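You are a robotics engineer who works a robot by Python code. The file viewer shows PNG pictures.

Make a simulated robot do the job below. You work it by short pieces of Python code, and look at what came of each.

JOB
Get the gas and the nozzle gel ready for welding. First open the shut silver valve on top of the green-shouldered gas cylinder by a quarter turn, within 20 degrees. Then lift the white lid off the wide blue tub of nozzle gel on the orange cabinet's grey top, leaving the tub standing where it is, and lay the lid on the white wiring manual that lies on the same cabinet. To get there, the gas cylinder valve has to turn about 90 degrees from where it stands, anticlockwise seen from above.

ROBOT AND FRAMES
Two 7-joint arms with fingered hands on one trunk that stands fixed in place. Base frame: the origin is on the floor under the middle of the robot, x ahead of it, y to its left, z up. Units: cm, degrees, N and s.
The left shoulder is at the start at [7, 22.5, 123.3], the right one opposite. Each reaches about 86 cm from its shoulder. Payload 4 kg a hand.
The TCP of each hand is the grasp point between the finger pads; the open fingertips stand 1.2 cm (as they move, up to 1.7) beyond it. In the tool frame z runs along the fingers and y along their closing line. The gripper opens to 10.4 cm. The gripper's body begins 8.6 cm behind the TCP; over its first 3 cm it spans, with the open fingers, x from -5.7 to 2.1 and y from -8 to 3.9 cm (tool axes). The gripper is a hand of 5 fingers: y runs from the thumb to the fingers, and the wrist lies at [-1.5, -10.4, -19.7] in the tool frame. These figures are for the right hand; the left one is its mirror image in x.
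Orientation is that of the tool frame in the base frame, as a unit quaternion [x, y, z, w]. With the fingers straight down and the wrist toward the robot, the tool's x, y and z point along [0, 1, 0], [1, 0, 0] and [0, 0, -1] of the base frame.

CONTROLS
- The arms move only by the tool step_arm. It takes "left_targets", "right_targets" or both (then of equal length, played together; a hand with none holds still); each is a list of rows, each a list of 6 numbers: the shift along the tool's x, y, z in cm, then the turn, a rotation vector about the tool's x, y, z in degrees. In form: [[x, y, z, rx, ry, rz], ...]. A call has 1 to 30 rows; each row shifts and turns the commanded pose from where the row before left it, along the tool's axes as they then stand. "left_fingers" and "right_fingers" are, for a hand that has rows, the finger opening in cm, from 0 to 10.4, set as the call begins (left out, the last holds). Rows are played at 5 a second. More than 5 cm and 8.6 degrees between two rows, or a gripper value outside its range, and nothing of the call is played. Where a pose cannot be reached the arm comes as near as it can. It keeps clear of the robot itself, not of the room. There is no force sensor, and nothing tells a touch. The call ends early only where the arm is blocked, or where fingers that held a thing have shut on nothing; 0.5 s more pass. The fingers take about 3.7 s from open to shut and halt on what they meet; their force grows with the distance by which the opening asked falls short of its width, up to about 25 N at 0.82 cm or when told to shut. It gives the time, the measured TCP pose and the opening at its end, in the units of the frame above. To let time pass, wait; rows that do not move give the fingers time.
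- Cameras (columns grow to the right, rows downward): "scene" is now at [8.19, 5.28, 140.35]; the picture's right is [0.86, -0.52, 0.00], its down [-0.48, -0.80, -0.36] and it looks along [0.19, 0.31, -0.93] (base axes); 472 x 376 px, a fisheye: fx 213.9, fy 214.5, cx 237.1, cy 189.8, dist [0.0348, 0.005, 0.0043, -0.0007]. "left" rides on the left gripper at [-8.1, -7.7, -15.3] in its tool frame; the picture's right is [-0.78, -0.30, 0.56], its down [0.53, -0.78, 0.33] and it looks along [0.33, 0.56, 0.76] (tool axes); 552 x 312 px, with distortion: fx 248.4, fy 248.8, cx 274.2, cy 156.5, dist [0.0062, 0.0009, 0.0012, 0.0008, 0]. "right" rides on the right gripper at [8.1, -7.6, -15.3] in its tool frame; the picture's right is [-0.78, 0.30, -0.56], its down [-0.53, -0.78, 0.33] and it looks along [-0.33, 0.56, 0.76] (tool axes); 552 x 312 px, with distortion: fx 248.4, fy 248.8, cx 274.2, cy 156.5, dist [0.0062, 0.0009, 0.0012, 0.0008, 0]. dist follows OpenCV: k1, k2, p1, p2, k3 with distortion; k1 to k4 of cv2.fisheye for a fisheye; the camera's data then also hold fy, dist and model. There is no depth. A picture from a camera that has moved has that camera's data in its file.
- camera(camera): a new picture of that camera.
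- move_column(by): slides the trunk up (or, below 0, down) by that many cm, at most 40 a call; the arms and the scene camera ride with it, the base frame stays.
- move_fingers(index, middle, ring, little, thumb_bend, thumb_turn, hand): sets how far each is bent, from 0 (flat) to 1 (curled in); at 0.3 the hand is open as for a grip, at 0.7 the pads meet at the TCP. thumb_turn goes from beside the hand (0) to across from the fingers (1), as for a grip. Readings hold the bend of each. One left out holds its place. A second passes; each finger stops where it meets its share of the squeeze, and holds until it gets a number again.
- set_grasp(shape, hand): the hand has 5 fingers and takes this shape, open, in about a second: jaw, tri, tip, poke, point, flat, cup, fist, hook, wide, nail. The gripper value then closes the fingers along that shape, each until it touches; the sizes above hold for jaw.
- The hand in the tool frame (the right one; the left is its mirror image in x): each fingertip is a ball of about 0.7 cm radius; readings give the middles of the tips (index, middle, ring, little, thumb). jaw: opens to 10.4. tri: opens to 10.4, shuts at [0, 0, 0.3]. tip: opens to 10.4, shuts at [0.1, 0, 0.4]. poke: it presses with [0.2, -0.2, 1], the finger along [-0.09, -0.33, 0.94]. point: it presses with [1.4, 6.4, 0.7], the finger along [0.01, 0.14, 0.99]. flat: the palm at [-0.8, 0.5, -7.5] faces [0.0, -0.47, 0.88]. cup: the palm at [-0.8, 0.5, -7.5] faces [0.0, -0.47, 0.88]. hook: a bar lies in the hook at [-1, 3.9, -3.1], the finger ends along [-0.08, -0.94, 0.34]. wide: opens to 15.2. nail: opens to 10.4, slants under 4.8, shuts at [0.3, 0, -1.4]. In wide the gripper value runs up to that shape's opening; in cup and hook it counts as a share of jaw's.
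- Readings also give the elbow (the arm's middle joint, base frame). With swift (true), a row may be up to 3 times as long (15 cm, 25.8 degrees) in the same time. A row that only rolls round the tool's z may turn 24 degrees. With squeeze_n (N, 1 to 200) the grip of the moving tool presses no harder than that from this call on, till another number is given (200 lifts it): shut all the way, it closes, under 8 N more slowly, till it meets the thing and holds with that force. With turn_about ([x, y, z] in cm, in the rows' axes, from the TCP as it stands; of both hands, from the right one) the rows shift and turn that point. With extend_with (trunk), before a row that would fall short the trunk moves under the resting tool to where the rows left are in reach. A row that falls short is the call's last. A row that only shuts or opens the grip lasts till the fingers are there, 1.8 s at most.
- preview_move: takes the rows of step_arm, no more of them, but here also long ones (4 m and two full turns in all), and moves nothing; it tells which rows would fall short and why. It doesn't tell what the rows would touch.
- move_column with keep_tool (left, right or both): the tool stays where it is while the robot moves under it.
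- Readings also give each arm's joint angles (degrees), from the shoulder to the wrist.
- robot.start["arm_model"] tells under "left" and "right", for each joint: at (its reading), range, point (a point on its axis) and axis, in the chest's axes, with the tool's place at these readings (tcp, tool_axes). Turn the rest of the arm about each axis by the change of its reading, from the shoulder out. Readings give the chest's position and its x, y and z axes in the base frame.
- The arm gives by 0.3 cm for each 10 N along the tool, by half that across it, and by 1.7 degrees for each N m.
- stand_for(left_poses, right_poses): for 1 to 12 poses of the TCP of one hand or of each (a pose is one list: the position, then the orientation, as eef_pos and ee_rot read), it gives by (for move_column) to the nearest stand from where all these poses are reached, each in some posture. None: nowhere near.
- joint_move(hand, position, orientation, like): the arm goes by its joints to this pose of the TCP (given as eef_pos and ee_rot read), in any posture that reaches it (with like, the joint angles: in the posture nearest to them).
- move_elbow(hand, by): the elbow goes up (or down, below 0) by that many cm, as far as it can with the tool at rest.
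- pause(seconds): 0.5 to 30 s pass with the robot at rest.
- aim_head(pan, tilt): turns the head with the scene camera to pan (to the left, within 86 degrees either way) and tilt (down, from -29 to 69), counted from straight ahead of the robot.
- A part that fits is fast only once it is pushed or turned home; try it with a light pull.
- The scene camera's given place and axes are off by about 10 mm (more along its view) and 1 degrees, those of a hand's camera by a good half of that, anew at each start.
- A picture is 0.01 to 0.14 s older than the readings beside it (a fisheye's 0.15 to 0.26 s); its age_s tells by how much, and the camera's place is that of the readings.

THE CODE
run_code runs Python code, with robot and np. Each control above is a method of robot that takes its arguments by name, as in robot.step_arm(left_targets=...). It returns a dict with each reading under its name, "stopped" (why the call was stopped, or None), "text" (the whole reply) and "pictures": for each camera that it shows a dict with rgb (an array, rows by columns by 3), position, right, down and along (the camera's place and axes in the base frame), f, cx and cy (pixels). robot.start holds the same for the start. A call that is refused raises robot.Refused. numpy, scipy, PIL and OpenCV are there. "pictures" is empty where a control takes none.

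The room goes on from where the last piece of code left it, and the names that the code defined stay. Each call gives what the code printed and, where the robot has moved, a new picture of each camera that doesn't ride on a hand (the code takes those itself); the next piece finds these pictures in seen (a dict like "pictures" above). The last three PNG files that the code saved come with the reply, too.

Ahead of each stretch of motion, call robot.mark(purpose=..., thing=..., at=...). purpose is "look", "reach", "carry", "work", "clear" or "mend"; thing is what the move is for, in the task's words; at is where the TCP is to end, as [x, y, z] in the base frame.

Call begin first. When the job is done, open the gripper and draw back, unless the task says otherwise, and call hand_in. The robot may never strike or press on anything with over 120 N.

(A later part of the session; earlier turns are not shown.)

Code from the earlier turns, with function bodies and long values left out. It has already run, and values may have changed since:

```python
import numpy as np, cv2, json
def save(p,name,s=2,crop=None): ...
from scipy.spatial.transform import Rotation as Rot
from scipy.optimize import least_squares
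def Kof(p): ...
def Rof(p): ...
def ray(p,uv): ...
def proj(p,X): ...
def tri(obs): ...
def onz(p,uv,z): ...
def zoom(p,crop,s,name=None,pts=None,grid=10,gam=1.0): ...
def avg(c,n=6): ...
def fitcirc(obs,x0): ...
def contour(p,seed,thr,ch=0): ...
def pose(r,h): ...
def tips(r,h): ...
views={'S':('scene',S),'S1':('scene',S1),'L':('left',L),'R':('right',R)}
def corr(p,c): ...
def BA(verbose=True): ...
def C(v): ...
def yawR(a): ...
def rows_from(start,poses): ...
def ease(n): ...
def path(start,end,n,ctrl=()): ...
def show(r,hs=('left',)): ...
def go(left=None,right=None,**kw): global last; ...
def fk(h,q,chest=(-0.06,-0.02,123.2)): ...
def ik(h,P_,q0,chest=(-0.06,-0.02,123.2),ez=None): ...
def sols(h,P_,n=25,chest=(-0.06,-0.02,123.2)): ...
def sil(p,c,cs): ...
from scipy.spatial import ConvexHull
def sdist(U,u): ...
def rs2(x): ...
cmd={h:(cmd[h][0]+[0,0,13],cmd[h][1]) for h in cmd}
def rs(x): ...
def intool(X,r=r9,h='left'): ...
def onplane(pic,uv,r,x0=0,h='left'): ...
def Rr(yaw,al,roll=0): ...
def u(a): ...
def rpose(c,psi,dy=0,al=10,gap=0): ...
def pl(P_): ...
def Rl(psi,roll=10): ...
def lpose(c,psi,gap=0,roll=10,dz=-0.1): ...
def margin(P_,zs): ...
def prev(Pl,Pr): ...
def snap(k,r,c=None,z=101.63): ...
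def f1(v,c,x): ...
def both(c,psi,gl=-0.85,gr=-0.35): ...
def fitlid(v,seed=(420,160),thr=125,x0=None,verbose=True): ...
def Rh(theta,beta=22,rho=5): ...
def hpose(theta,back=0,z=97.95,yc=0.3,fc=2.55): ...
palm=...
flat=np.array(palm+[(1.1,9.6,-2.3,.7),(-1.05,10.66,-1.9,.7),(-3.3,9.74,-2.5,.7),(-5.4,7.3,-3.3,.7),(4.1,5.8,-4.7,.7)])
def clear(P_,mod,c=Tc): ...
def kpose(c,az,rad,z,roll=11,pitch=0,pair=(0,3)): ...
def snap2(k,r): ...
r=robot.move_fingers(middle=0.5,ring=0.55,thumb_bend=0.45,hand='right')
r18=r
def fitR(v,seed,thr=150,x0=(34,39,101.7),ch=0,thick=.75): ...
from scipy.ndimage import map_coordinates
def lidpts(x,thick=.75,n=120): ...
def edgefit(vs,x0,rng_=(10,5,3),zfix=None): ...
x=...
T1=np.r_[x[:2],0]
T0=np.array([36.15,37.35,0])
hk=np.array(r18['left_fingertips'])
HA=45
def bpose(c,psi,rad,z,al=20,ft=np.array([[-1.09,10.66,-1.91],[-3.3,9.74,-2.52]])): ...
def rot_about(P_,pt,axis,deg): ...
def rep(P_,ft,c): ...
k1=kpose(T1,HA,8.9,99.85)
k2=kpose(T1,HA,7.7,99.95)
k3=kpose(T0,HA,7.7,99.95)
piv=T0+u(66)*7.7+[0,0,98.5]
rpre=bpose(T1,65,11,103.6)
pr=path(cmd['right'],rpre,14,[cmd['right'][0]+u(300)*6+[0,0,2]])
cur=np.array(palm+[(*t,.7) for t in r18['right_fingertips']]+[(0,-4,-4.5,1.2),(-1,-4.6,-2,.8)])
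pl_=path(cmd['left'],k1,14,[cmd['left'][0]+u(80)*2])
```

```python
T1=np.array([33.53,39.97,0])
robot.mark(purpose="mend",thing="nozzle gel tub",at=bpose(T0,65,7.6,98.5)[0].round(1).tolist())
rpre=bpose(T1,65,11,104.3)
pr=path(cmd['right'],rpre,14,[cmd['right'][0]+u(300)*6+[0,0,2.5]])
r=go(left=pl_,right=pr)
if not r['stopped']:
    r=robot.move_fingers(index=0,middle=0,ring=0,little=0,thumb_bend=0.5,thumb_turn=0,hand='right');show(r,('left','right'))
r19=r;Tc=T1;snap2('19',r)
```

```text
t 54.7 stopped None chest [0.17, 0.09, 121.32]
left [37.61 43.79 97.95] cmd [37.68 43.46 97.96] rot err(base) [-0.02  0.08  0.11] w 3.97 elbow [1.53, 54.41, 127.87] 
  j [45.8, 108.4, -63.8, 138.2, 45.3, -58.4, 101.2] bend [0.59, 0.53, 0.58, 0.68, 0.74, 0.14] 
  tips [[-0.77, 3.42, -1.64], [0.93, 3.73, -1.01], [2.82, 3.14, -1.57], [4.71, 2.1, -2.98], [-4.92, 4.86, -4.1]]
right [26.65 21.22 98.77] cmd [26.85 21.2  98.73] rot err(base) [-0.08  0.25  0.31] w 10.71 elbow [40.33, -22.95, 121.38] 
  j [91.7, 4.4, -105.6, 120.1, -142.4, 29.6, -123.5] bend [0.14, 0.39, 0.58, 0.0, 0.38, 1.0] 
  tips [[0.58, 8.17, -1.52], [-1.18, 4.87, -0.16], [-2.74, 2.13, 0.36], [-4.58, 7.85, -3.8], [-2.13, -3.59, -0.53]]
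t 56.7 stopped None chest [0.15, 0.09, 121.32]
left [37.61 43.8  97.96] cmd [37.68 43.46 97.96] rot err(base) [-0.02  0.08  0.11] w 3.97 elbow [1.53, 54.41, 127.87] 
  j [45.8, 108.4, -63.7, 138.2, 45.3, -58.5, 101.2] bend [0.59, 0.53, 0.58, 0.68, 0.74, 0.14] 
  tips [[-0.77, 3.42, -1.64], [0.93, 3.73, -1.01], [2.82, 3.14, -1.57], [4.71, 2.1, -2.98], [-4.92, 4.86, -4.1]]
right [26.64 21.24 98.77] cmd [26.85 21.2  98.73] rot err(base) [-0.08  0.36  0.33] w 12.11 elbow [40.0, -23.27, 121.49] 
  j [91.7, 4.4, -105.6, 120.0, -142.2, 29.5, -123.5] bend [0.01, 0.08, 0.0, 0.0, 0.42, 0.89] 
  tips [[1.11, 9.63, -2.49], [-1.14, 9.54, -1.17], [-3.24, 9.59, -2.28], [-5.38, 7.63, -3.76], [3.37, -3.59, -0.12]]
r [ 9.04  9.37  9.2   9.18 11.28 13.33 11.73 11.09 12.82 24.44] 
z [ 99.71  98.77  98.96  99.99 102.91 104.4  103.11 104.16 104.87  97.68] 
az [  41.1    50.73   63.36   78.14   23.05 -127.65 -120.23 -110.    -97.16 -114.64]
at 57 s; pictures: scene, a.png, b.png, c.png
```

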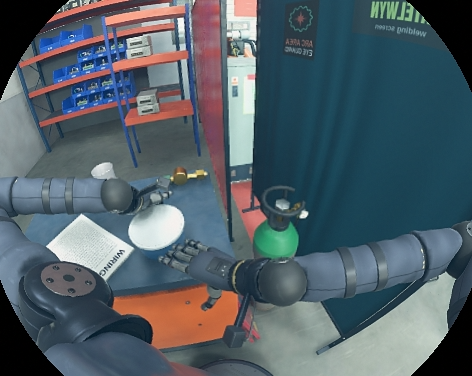

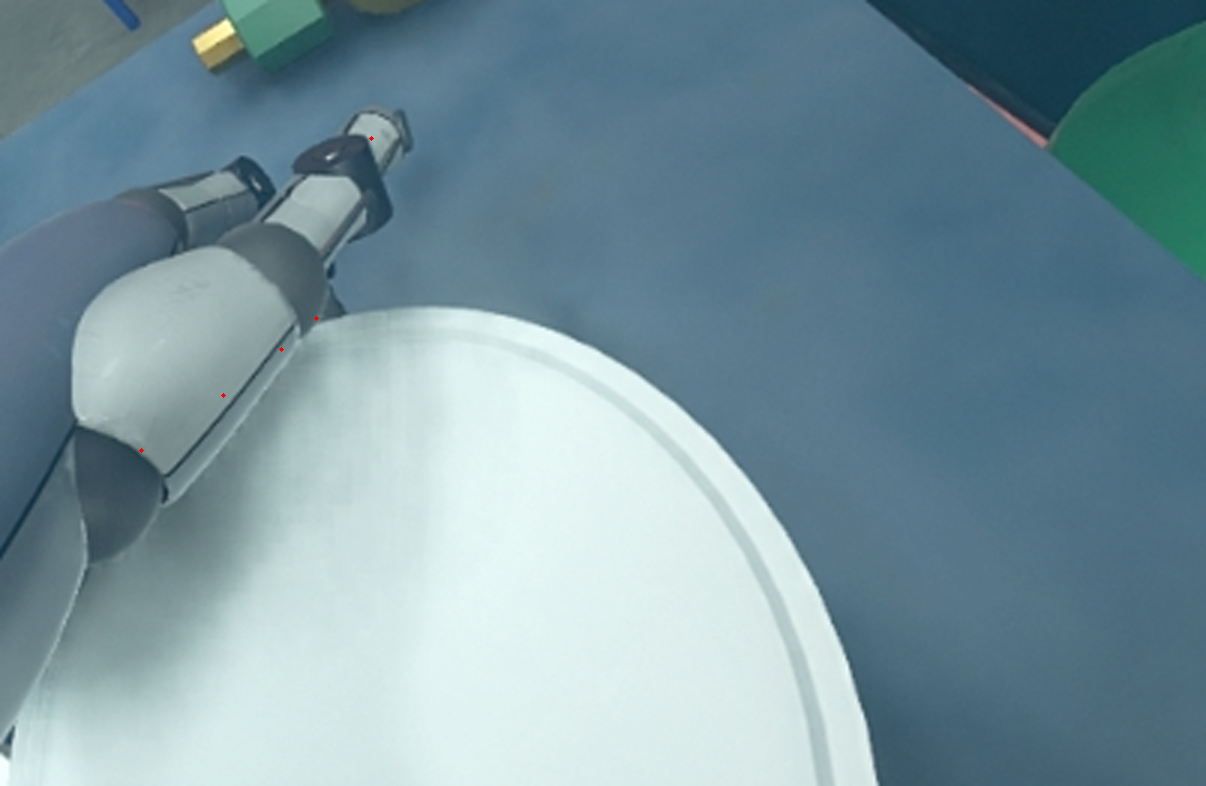

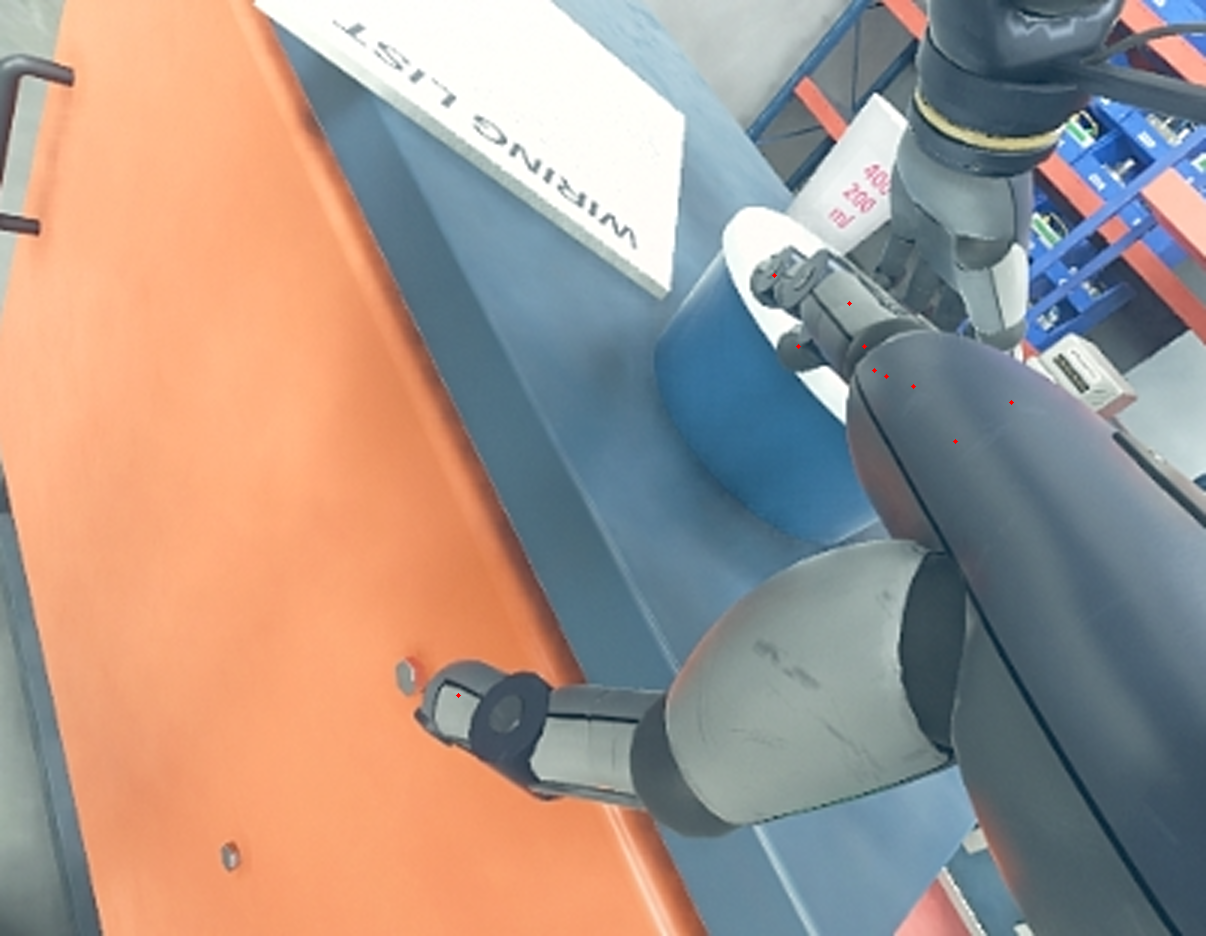

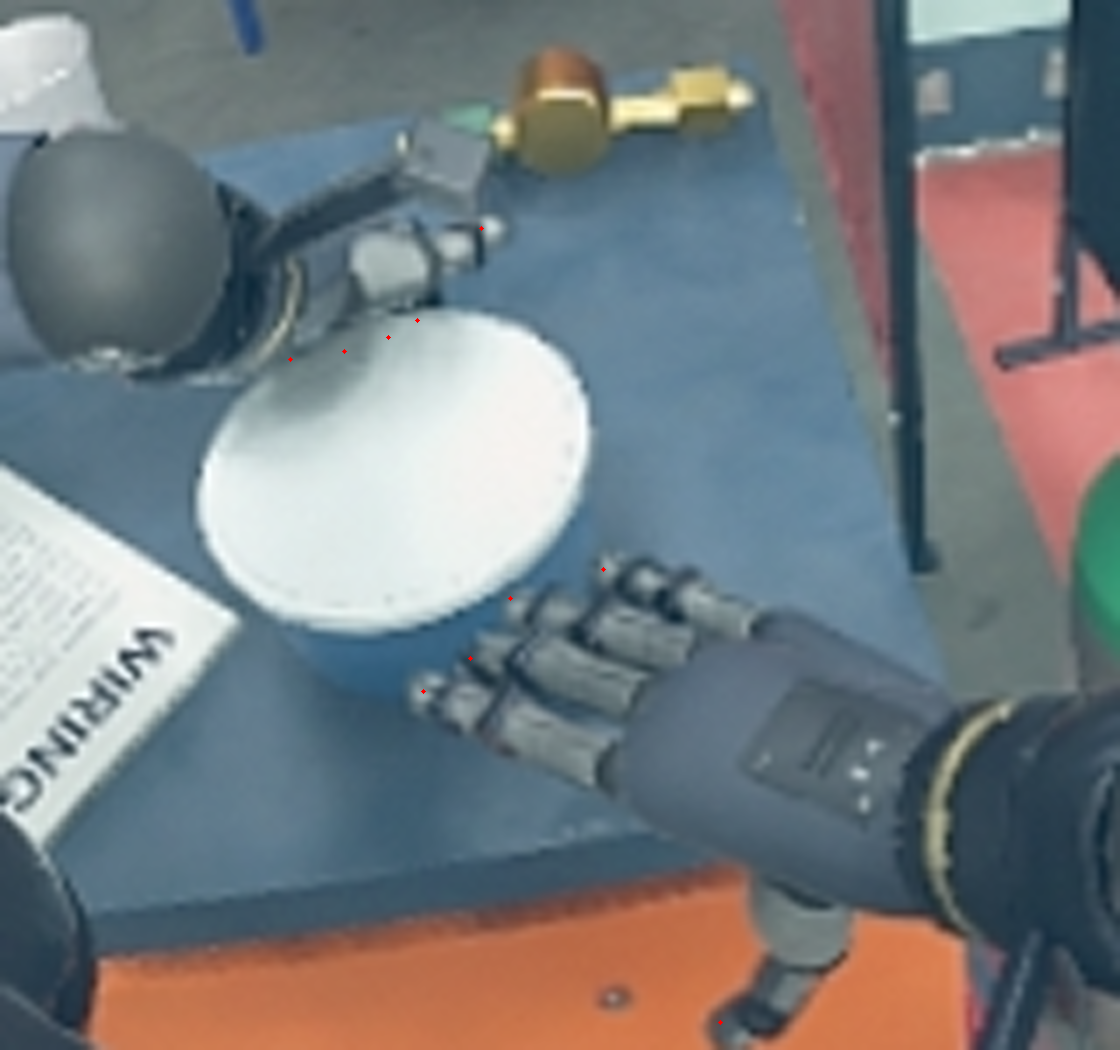

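```python
r=robot.set_grasp(shape='flat',hand='right');show(r,('right',));r20=r
snap2('20',r)
for n in 'LS': edgefit([n+'20'],(33.3,40.1,101.5))
x=edgefit(['L20'],(33.3,40.1,101.7),zfix=101.7)
tR=[(290.5,83.5),(281,96.5),(272,110),(268,121),(271,136),(281,154),(296,170),(312,178.5),(324,179.5)]
s=least_squares(lambda y:sdist(sil(C('R19'),y,[(94.75,6.63),(101.05,7.3)]),tR),[33.4,40]);print(s.x,s.fun)
```

```text
t 57.6 stopped None chest [0.15, 0.1, 121.32]
right [26.63 21.24 98.77] cmd [26.85 21.2  98.73] rot err(base) [-0.08  0.36  0.33] w 9.6 elbow [40.0, -23.27, 121.49] 
  j [91.7, 4.4, -105.6, 120.0, -142.2, 29.5, -123.5] bend [0.01, 0.0, 0.0, 0.01, 0.33, 0.02] 
  tips [[1.11, 9.63, -2.49], [-1.15, 10.54, -1.85], [-3.31, 9.81, -2.46], [-5.53, 7.53, -3.64], [4.45, 5.56, -4.74]]
r [ 9.04  9.37  9.2   9.18 11.28 13.33 11.13 10.93 12.86 19.  ] 
z [ 99.71  98.77  98.96  99.99 102.91 104.4  104.09 104.4  104.72 105.15] 
az [  41.1    50.73   63.36   78.14   23.05 -127.68 -122.1  -109.97  -96.51 -126.81]
['L20'] [ 33.21  40.02 101.68] 0.09 [40]
['S20'] [ 33.5   40.11 101.34] 0.22 [109]
['L20'] [ 33.2   40.01 101.69] 0.06 [40]
[33.53 40.13] [-0.11 -0.02 -0.64 -0.94  0.04  1.03  1.44 -0.06 -1.84]
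at 58 s; pictures: scene, a.png, b.png, c.png
```

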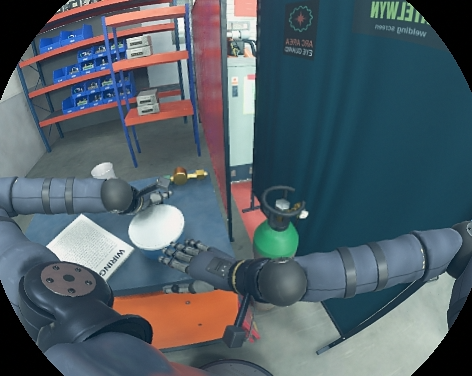

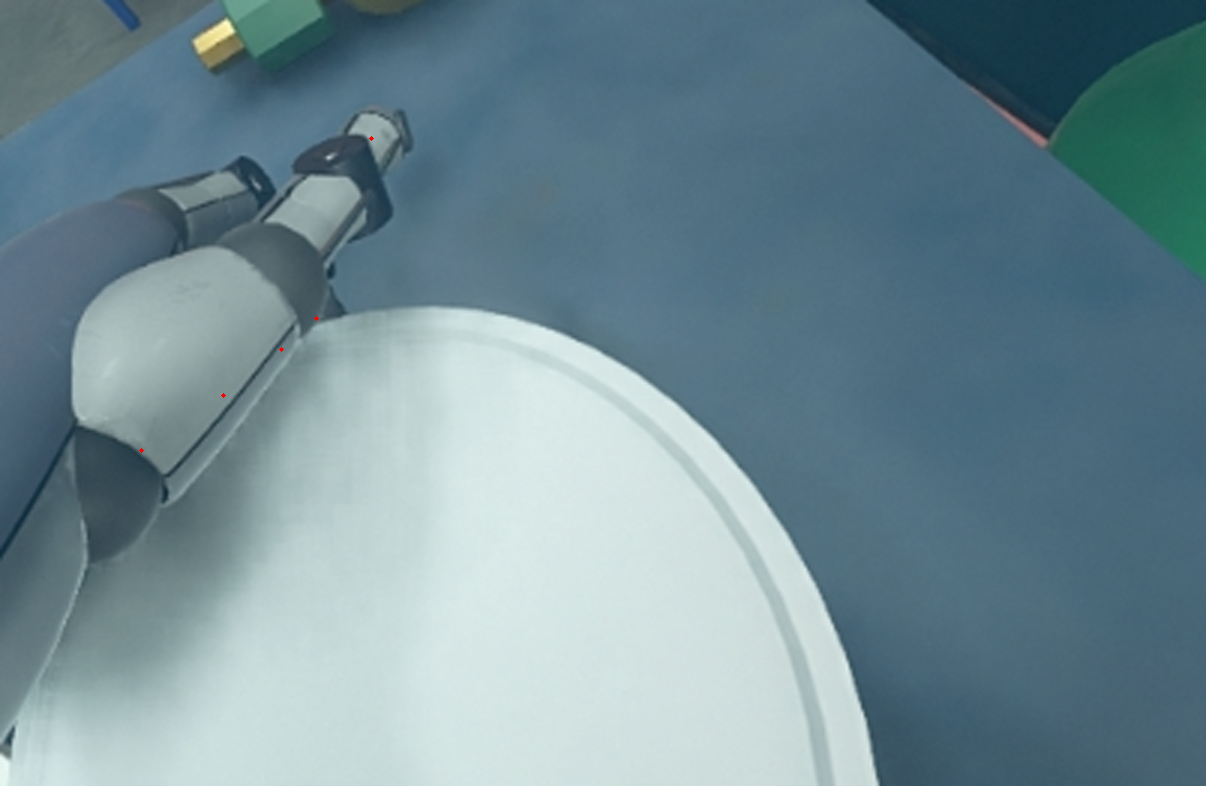

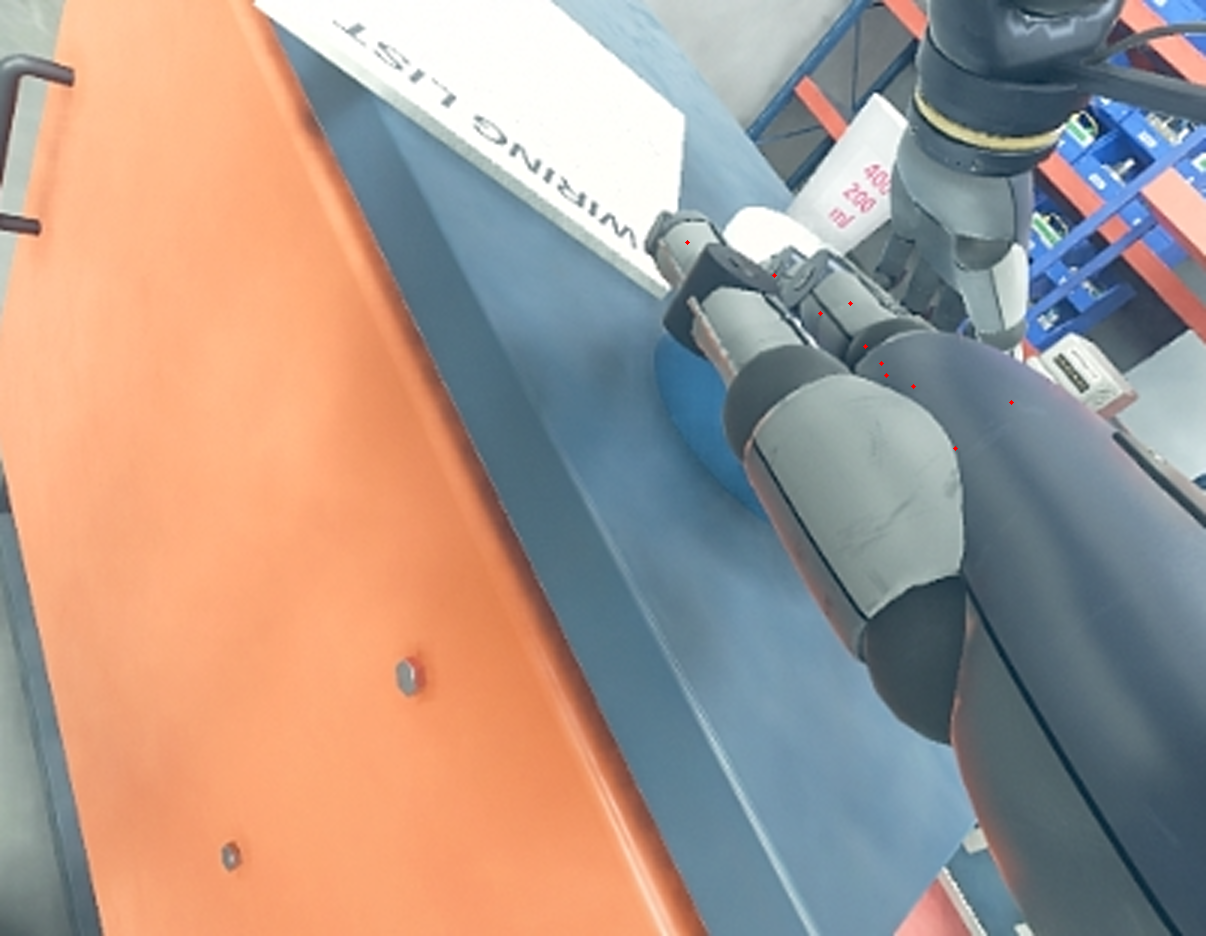

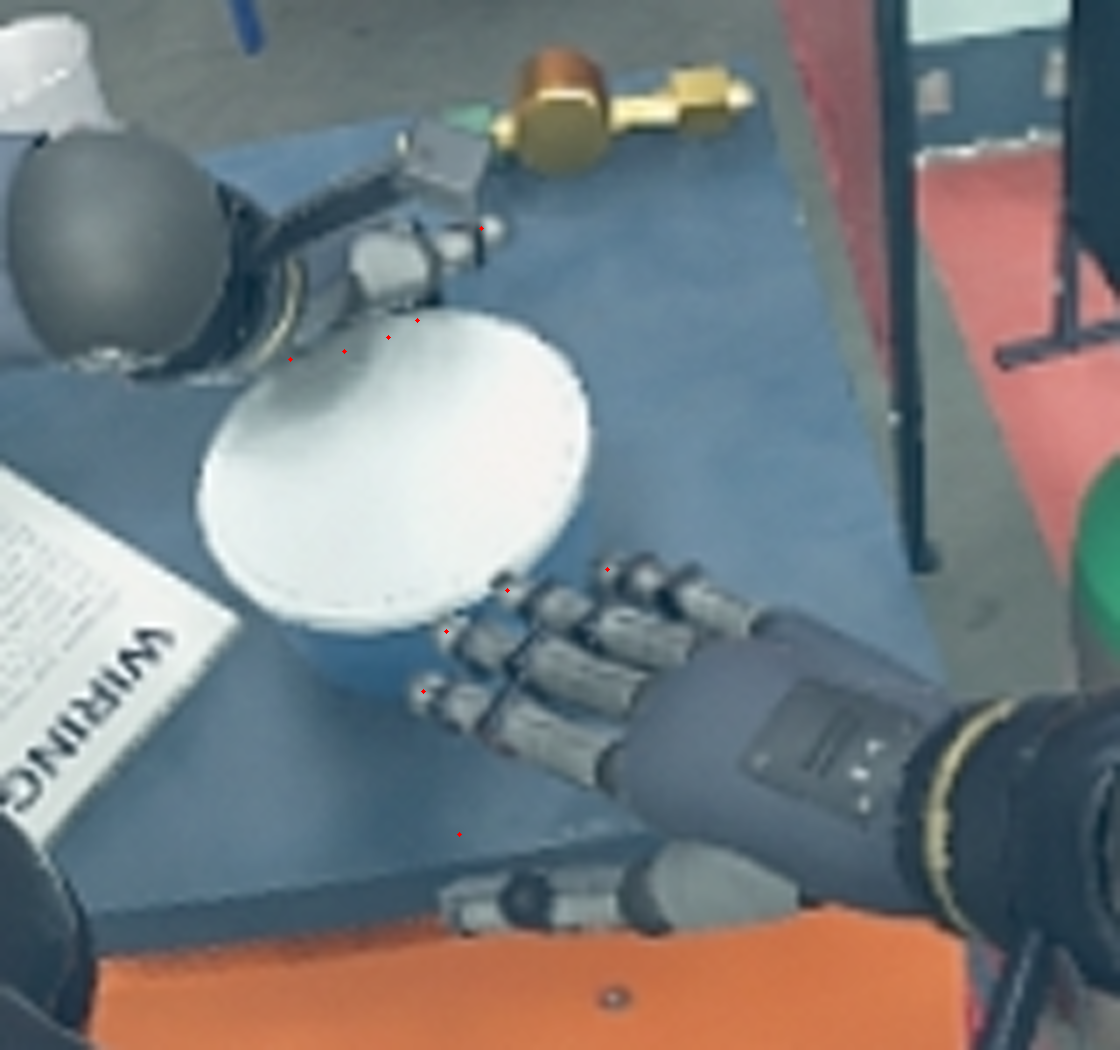

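```python
T1=np.array([33.27,40.0,0]);Tc=T1
k2=kpose(T1,HA,7.2,99.95);b2=bpose(T1,63,7.55,98.7)
pr=path(cmd['right'],b2,9,[bpose(T1,64,11,98.5)[0],bpose(T1,63,10,98.7)[0]])
pl_=path(cmd['left'],k2,9,[cmd['left'][0],cmd['left'][0]])
print(np.array([clear(P_,flat,T1).min(0) for P_ in pr]).T)
r=go(left=pl_,right=pr);r21=r;snap2('21',r);edgefit(['L21'],(33.3,40.1,101.7))
```

```text
[[ 7.94  6.53  4.99  3.98  3.39  3.1   3.02  3.01  3.01]
 [ 3.65  3.19  2.97  2.64  2.17  1.53  0.73  0.08 -0.21]
 [ 2.84  2.44  2.27  2.23  2.15  1.93  1.65  1.54  1.54]]
t 59.9 stopped None chest [-0.02, 0.04, 121.23]
left [36.52 42.25 98.17] cmd [36.47 41.97 98.06] rot err(base) [-0.06 -0.03  0.11] w 3.97 elbow [0.98, 54.16, 128.35] 
  j [45.9, 109.1, -64.3, 141.7, 43.6, -60.1, 103.9] bend [0.57, 0.53, 0.57, 0.67, 0.74, 0.14] 
  tips [[-0.85, 3.43, -1.57], [0.93, 3.73, -1.01], [2.8, 3.21, -1.51], [4.62, 2.2, -2.98], [-4.92, 4.86, -4.1]]
right [27.53 24.4  93.29] cmd [27.52 24.58 93.13] rot err(base) [ 0.39 -0.11  0.38] w 9.6 elbow [38.93, -21.21, 113.42] 
  j [76.6, 1.0, -104.4, 111.3, -147.3, 33.0, -132.1] bend [0.01, 0.01, 0.03, 0.01, 0.7, 0.0] 
  tips [[1.11, 9.63, -2.49], [-0.89, 10.55, -1.81], [-3.14, 9.37, -2.15], [-5.54, 7.48, -3.71], [3.99, 5.75, -4.68]]
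r [ 7.42  7.63  7.47  7.51  9.96 10.04  7.93  8.01  9.95 15.26] 
z [ 99.87  98.98  99.11 100.21 103.14  98.98  98.66  98.58  99.38  99.67] 
az [  35.44   48.06   63.23   80.91   16.58 -132.3  -126.75 -108.26  -90.81 -129.42]
['L21'] [ 32.99  40.05 102.1 ] 0.48 [43]
at 60 s; pictures: scene, a.png, b.png, c.png
```

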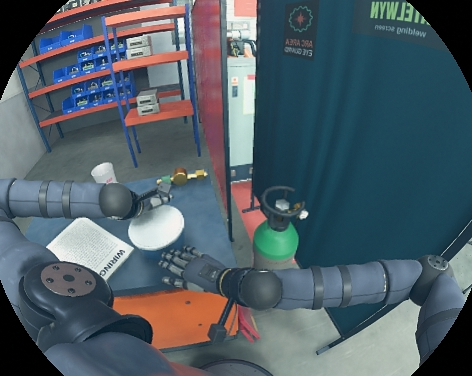

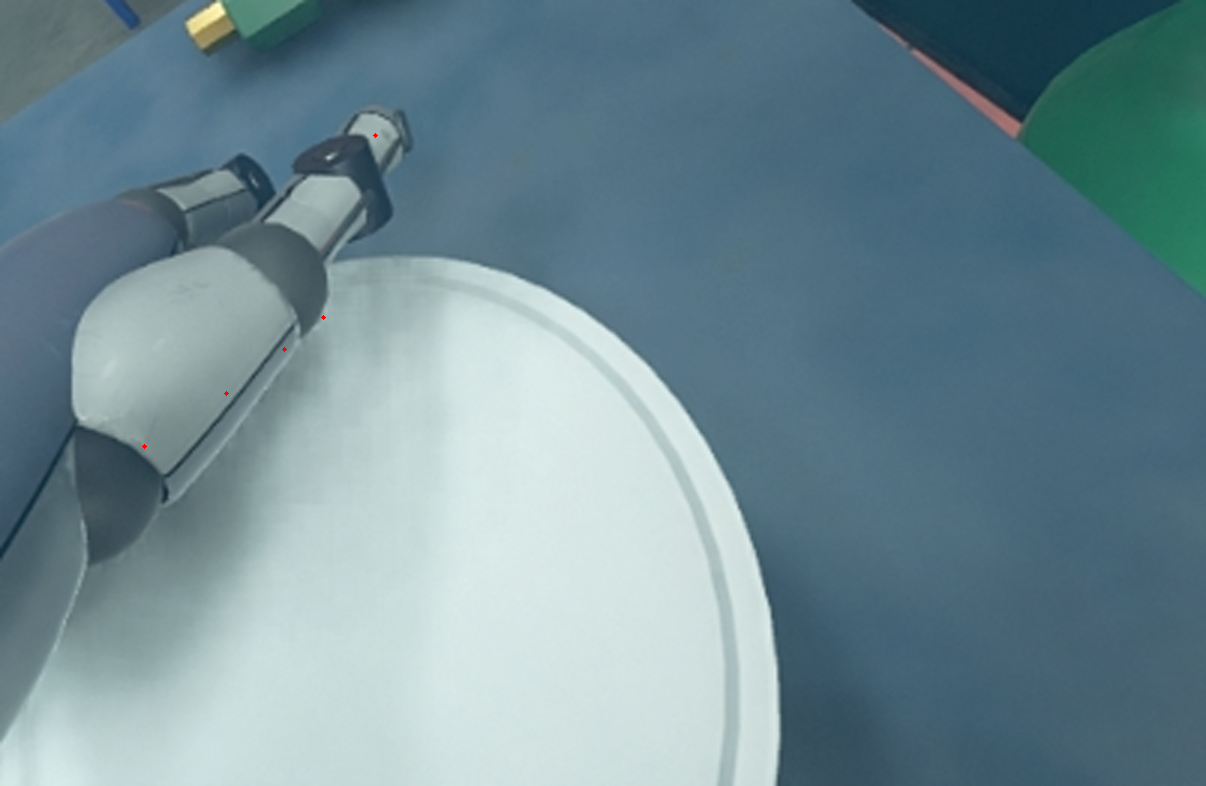

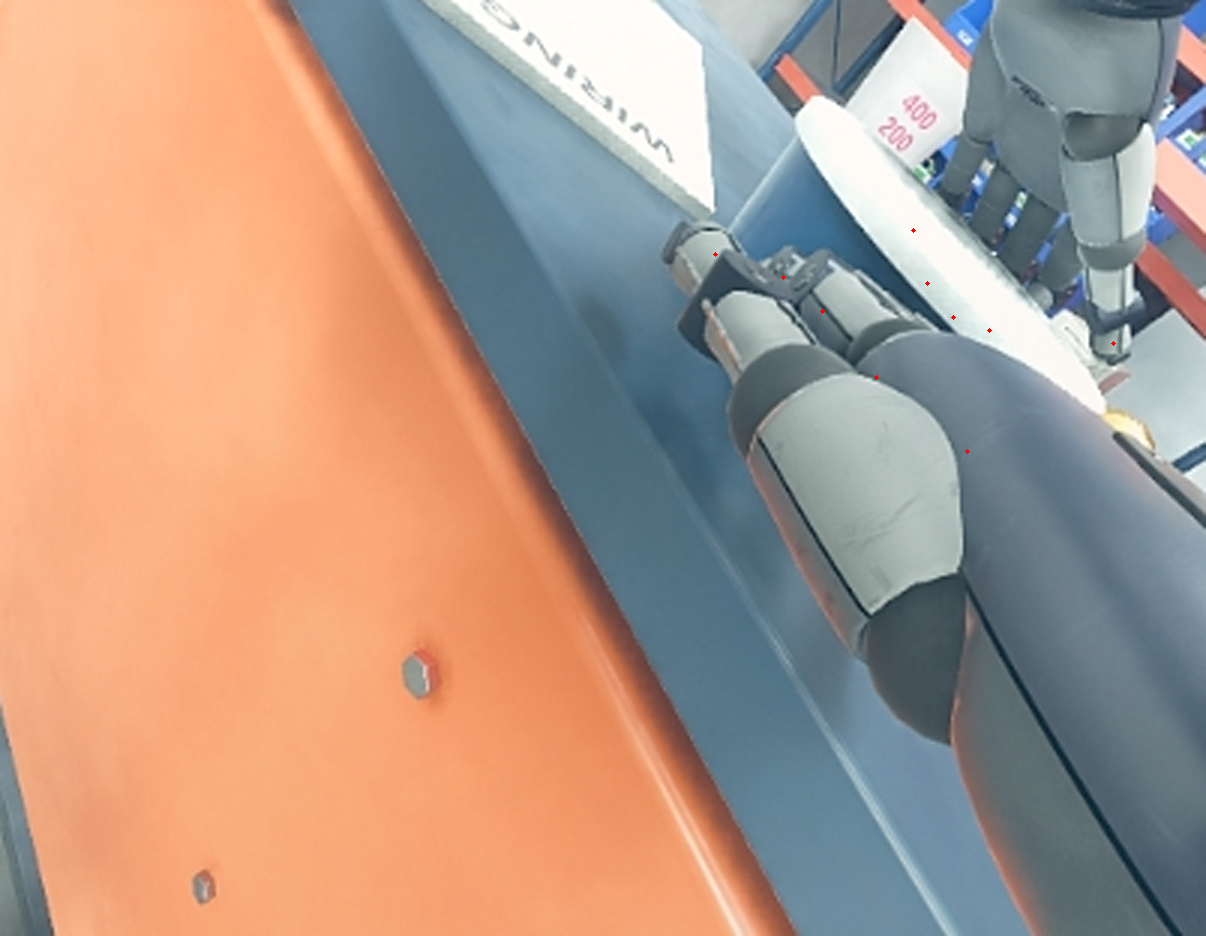

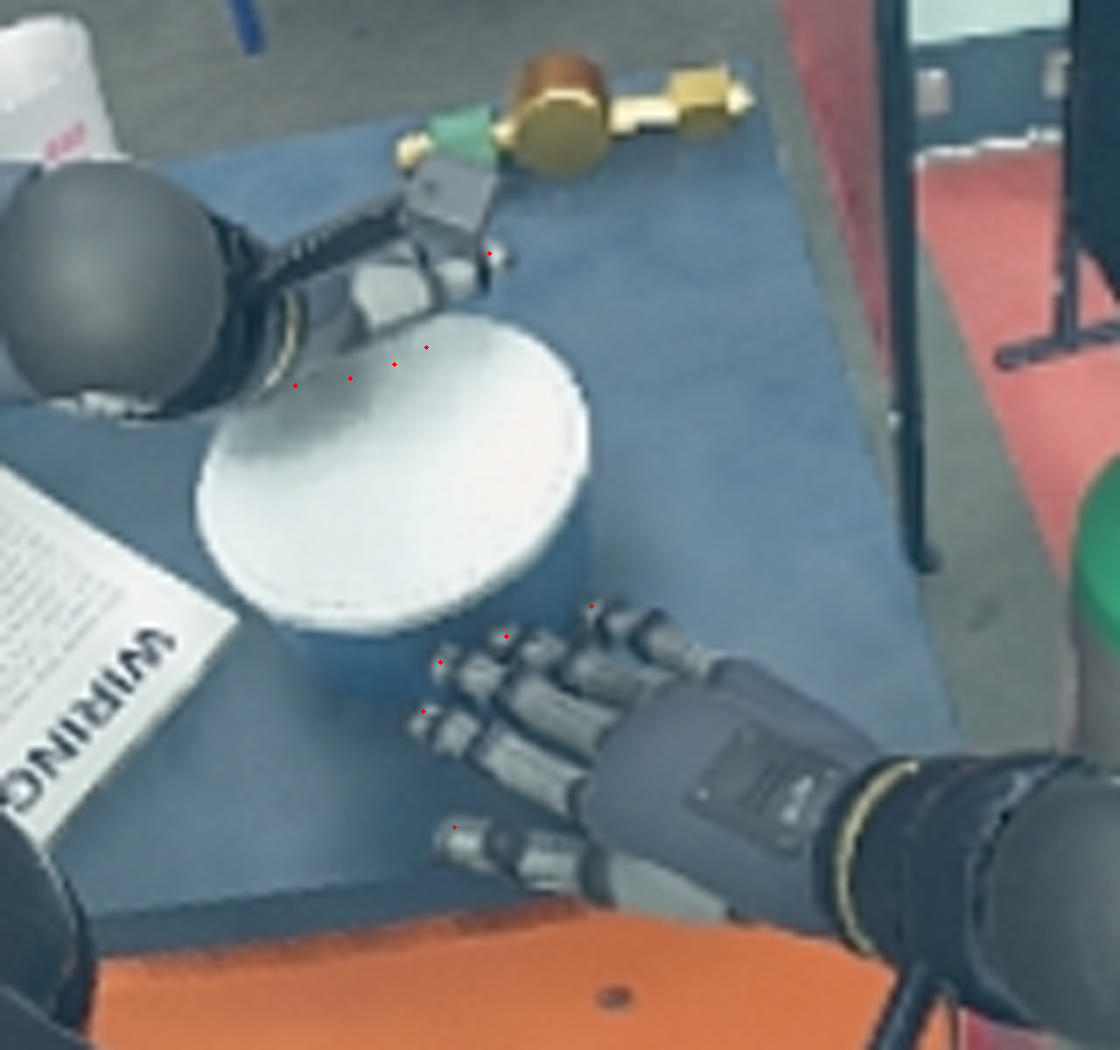

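```python
edgefit(['L21','R21'],(33.2,39.9,101.8,0,0),rng_=(5,3))
d=np.array([3.0,-2.45,-0.05])
r=go(left=path(cmd['left'],(cmd['left'][0]+d,cmd['left'][1]),8),right=path(cmd['right'],(cmd['right'][0]+d,cmd['right'][1]),8));r22=r
Tc=T0;snap2('22',r);edgefit(['L22'],(36.1,37.4,101.7));edgefit(['L22','R22'],(36.1,37.4,101.8,0,0),rng_=(5,3));edgefit(['S22'],(36.1,37.4,101.7))
```

```text
['L21', 'R21'] [ 33.05  40.06 101.87   0.13  -0.51] 0.42 [37, 89]
t 62.0 stopped None chest [-0.03, 0.06, 121.23]
left [39.59 39.93 97.9 ] cmd [39.47 39.52 98.01] rot err(base) [-0.02  0.08  0.11] w 3.97 elbow [5.34, 55.65, 124.35] 
  j [46.1, 98.9, -59.5, 139.7, 44.6, -70.0, 103.8] bend [0.6, 0.53, 0.58, 0.67, 0.74, 0.14] 
  tips [[-0.89, 3.27, -1.69], [0.93, 3.73, -1.01], [2.75, 3.11, -1.6], [4.62, 2.2, -2.98], [-4.92, 4.86, -4.1]]
right [30.34 21.95 93.09] cmd [30.52 22.13 93.08] rot err(base) [ 0.03 -0.11  0.38] w 9.6 elbow [39.13, -24.18, 115.27] 
  j [80.1, 5.9, -106.4, 111.5, -143.7, 27.3, -134.6] bend [0.01, 0.0, 0.0, 0.01, 0.7, 0.0] 
  tips [[1.11, 9.63, -2.49], [-1.05, 10.64, -1.87], [-3.28, 9.81, -2.38], [-5.54, 7.48, -3.71], [3.99, 5.75, -4.68]]
r [ 7.62  8.    7.74  7.86 10.25  9.92  7.64  7.45  9.72 15.13] 
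z [ 99.72  98.71  98.94  99.94 102.85  98.73  98.49  98.69  99.15  99.45] 
az [  36.28   48.61   63.07   79.89   18.01 -133.51 -127.53 -109.08  -91.24 -130.21]
['L22'] [ 35.66  37.6  102.08] 0.35 [43]
['L22', 'R22'] [ 35.74  37.22 101.87   0.07  -0.55] 0.51 [16, 84]
['S22'] [ 36.24  38.11 101.12] 0.25 [109]
at 62 s; pictures: scene, a.png, b.png, c.png
```

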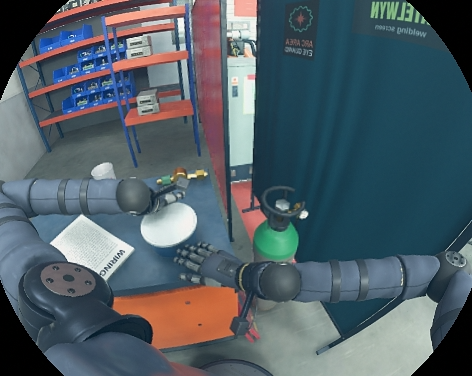

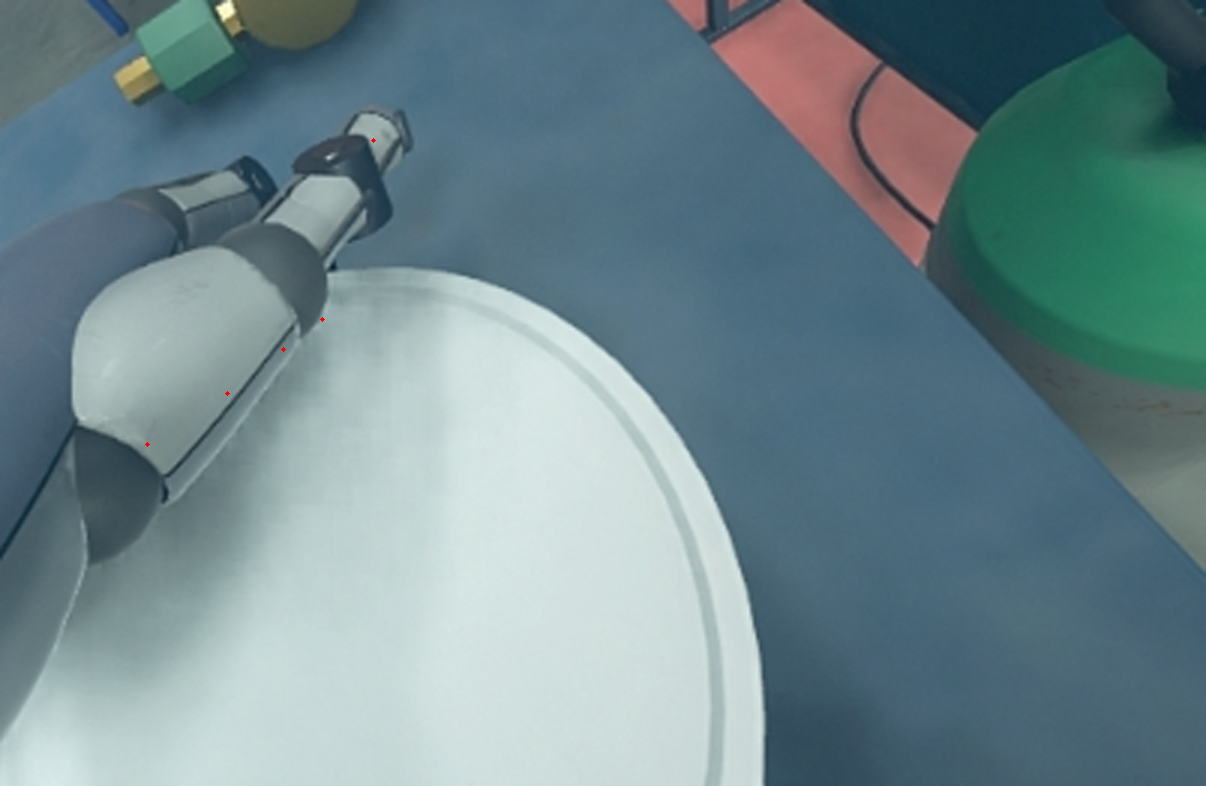

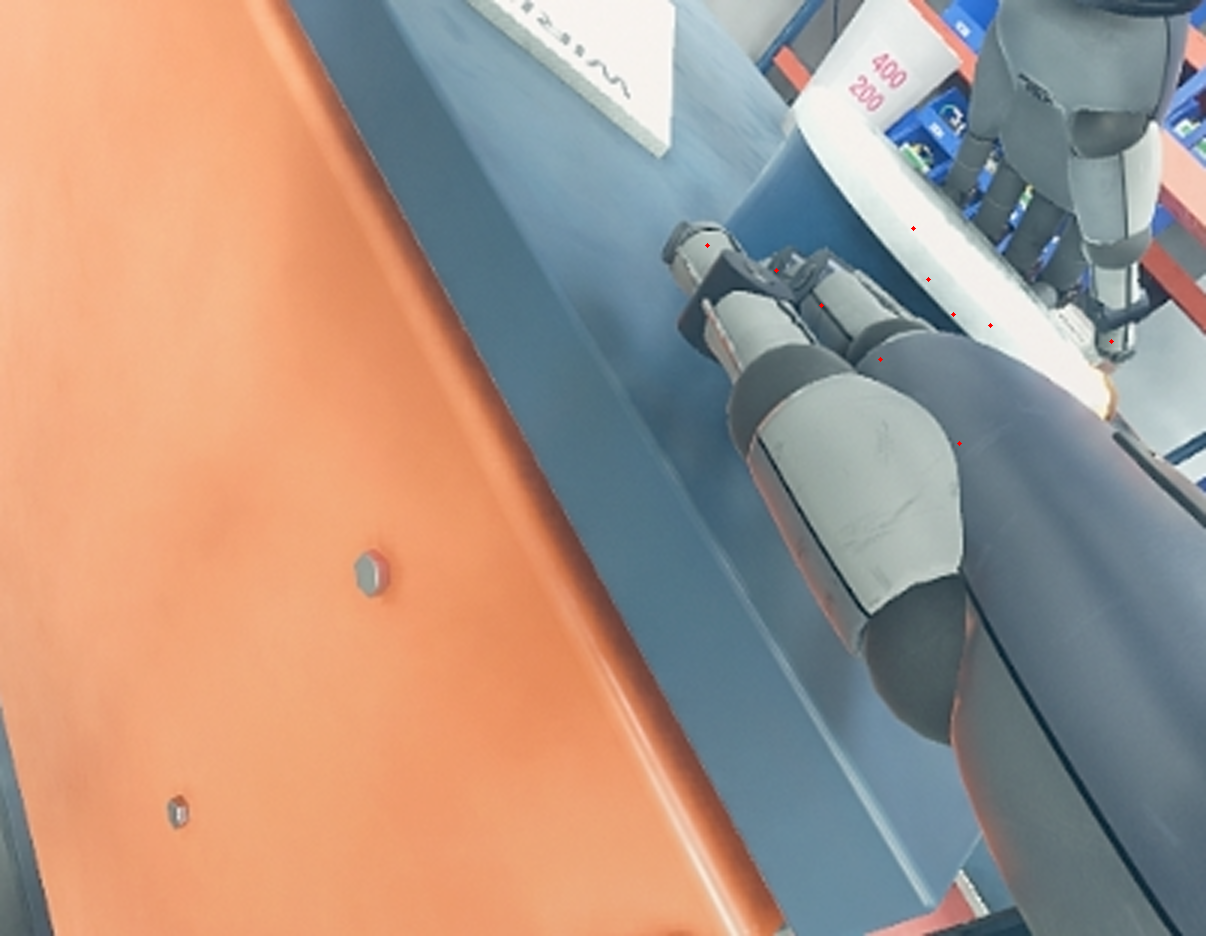

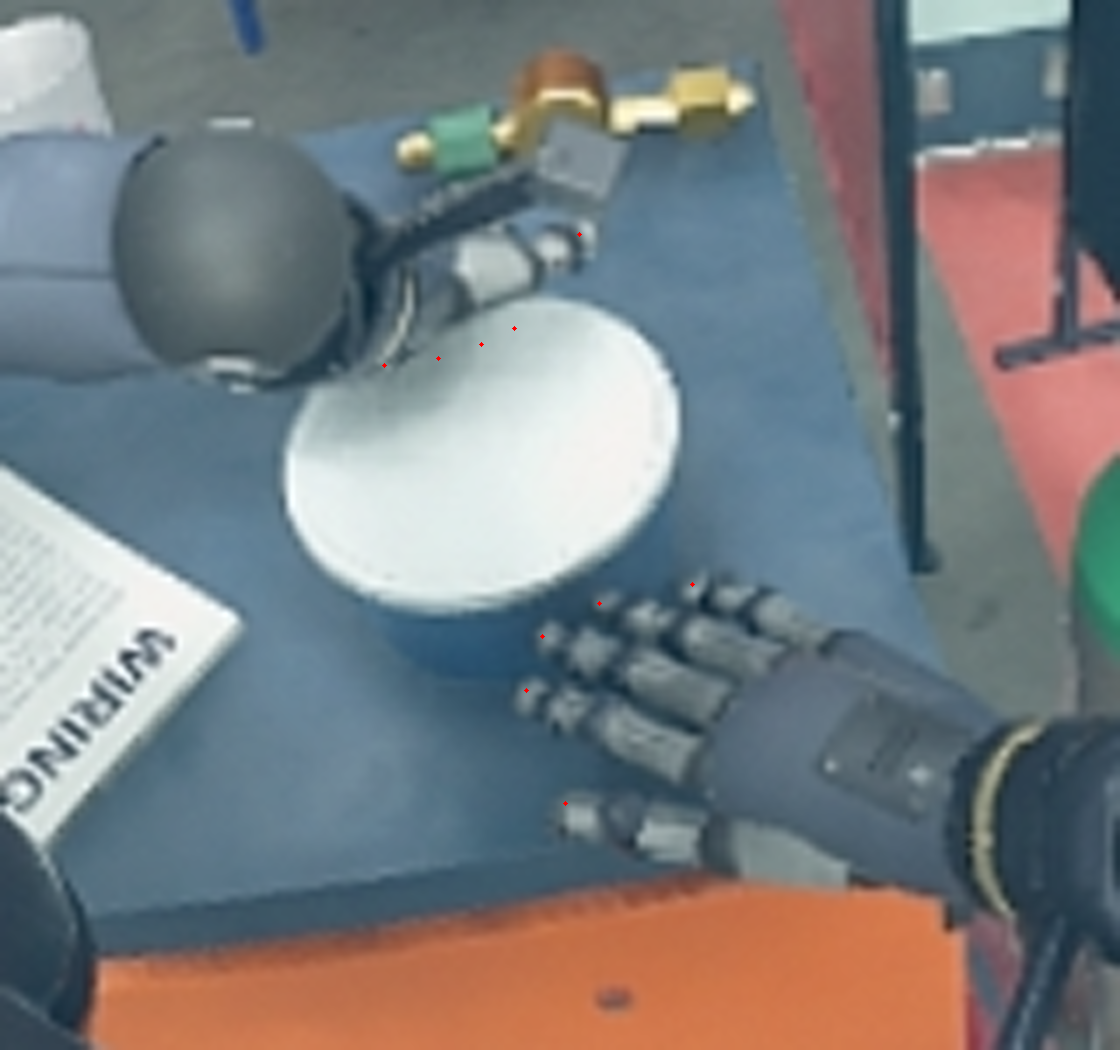

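```python
T2=np.array([35.9,37.62,0]);Tc=T2
X=cmd['left'][0]+cmd['left'][1].apply(hk)
k4=rot_about(cmd['left'],X[0],[0,0,1],12);k4=(k4[0]-u(60)*0.5,k4[1])
b4=(cmd['right'][0]+u(72)*0.75,cmd['right'][1])
robot.mark(purpose="work",thing="white lid of the nozzle gel tub",at=k4[0].round(1).tolist())
rep(k4,hk,T2)
r=go(left=path(cmd['left'],k4,6),right=path(cmd['right'],b4,6));r23=r
snap2('23',r);edgefit(['L23'],(35.9,37.6,101.7));edgefit(['L23'],(35.9,37.6,101.7),zfix=101.75);edgefit(['L23','R23'],(35.9,37.6,101.8,0,0),rng_=(5,3));edgefit(['S23'],(36.1,37.4,101.7))
```

```text
[39.72 38.57 98.01] r [ 7.03  6.79  6.03  5.57 10.26] z [ 99.77  98.82  99.01 100.03 102.97] az [30.55 43.52 60.61 83.71 15.95]
t 63.7 stopped None chest [-0.0, 0.06, 121.22]
left [40.01 39.64 98.25] cmd [39.72 38.57 98.01] rot err(base) [ 0.03  0.07 -1.1 ] w 3.97 elbow [7.97, 55.41, 121.75] 
  j [46.9, 92.1, -57.2, 139.7, 44.4, -84.2, 112.9] bend [0.59, 0.53, 0.55, 0.6, 0.74, 0.14] 
  tips [[-0.83, 3.32, -1.69], [0.93, 3.73, -1.01], [2.75, 3.38, -1.6], [4.66, 2.78, -2.97], [-4.92, 4.86, -4.1]]
right [30.49 22.25 93.07] cmd [30.76 22.84 93.08] rot err(base) [ 1.78 -0.44  0.21] w 9.6 elbow [39.12, -24.2, 114.01] 
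  j [78.2, 6.3, -105.5, 111.3, -146.2, 27.1, -134.6] bend [0.01, 0.02, 0.03, 0.01, 0.7, 0.0] 
  tips [[1.11, 9.63, -2.49], [-0.83, 10.29, -1.88], [-3.08, 9.58, -2.38], [-5.54, 7.48, -3.71], [3.99, 5.75, -4.68]]
r [ 7.8   7.79  7.39  7.34 10.87  9.76  7.92  7.74  9.89 15.01] 
z [100.07  99.06  99.3  100.28 103.21  98.95  98.64  98.86  99.33  99.52] 
az [  35.14   47.29   61.58   78.89   20.31 -131.27 -124.48 -106.87  -89.01 -128.73]
['L23'] [ 35.73  37.69 101.35] 0.5 [45]
['L23'] [ 35.73  37.69 101.33] 0.54 [46]
['L23', 'R23'] [ 35.58  37.52 101.93   0.42  -0.94] 0.56 [36, 82]
['S23'] [ 36.11  37.96 101.33] 0.24 [103]
at 64 s; pictures: scene, a.png, b.png, c.png
```

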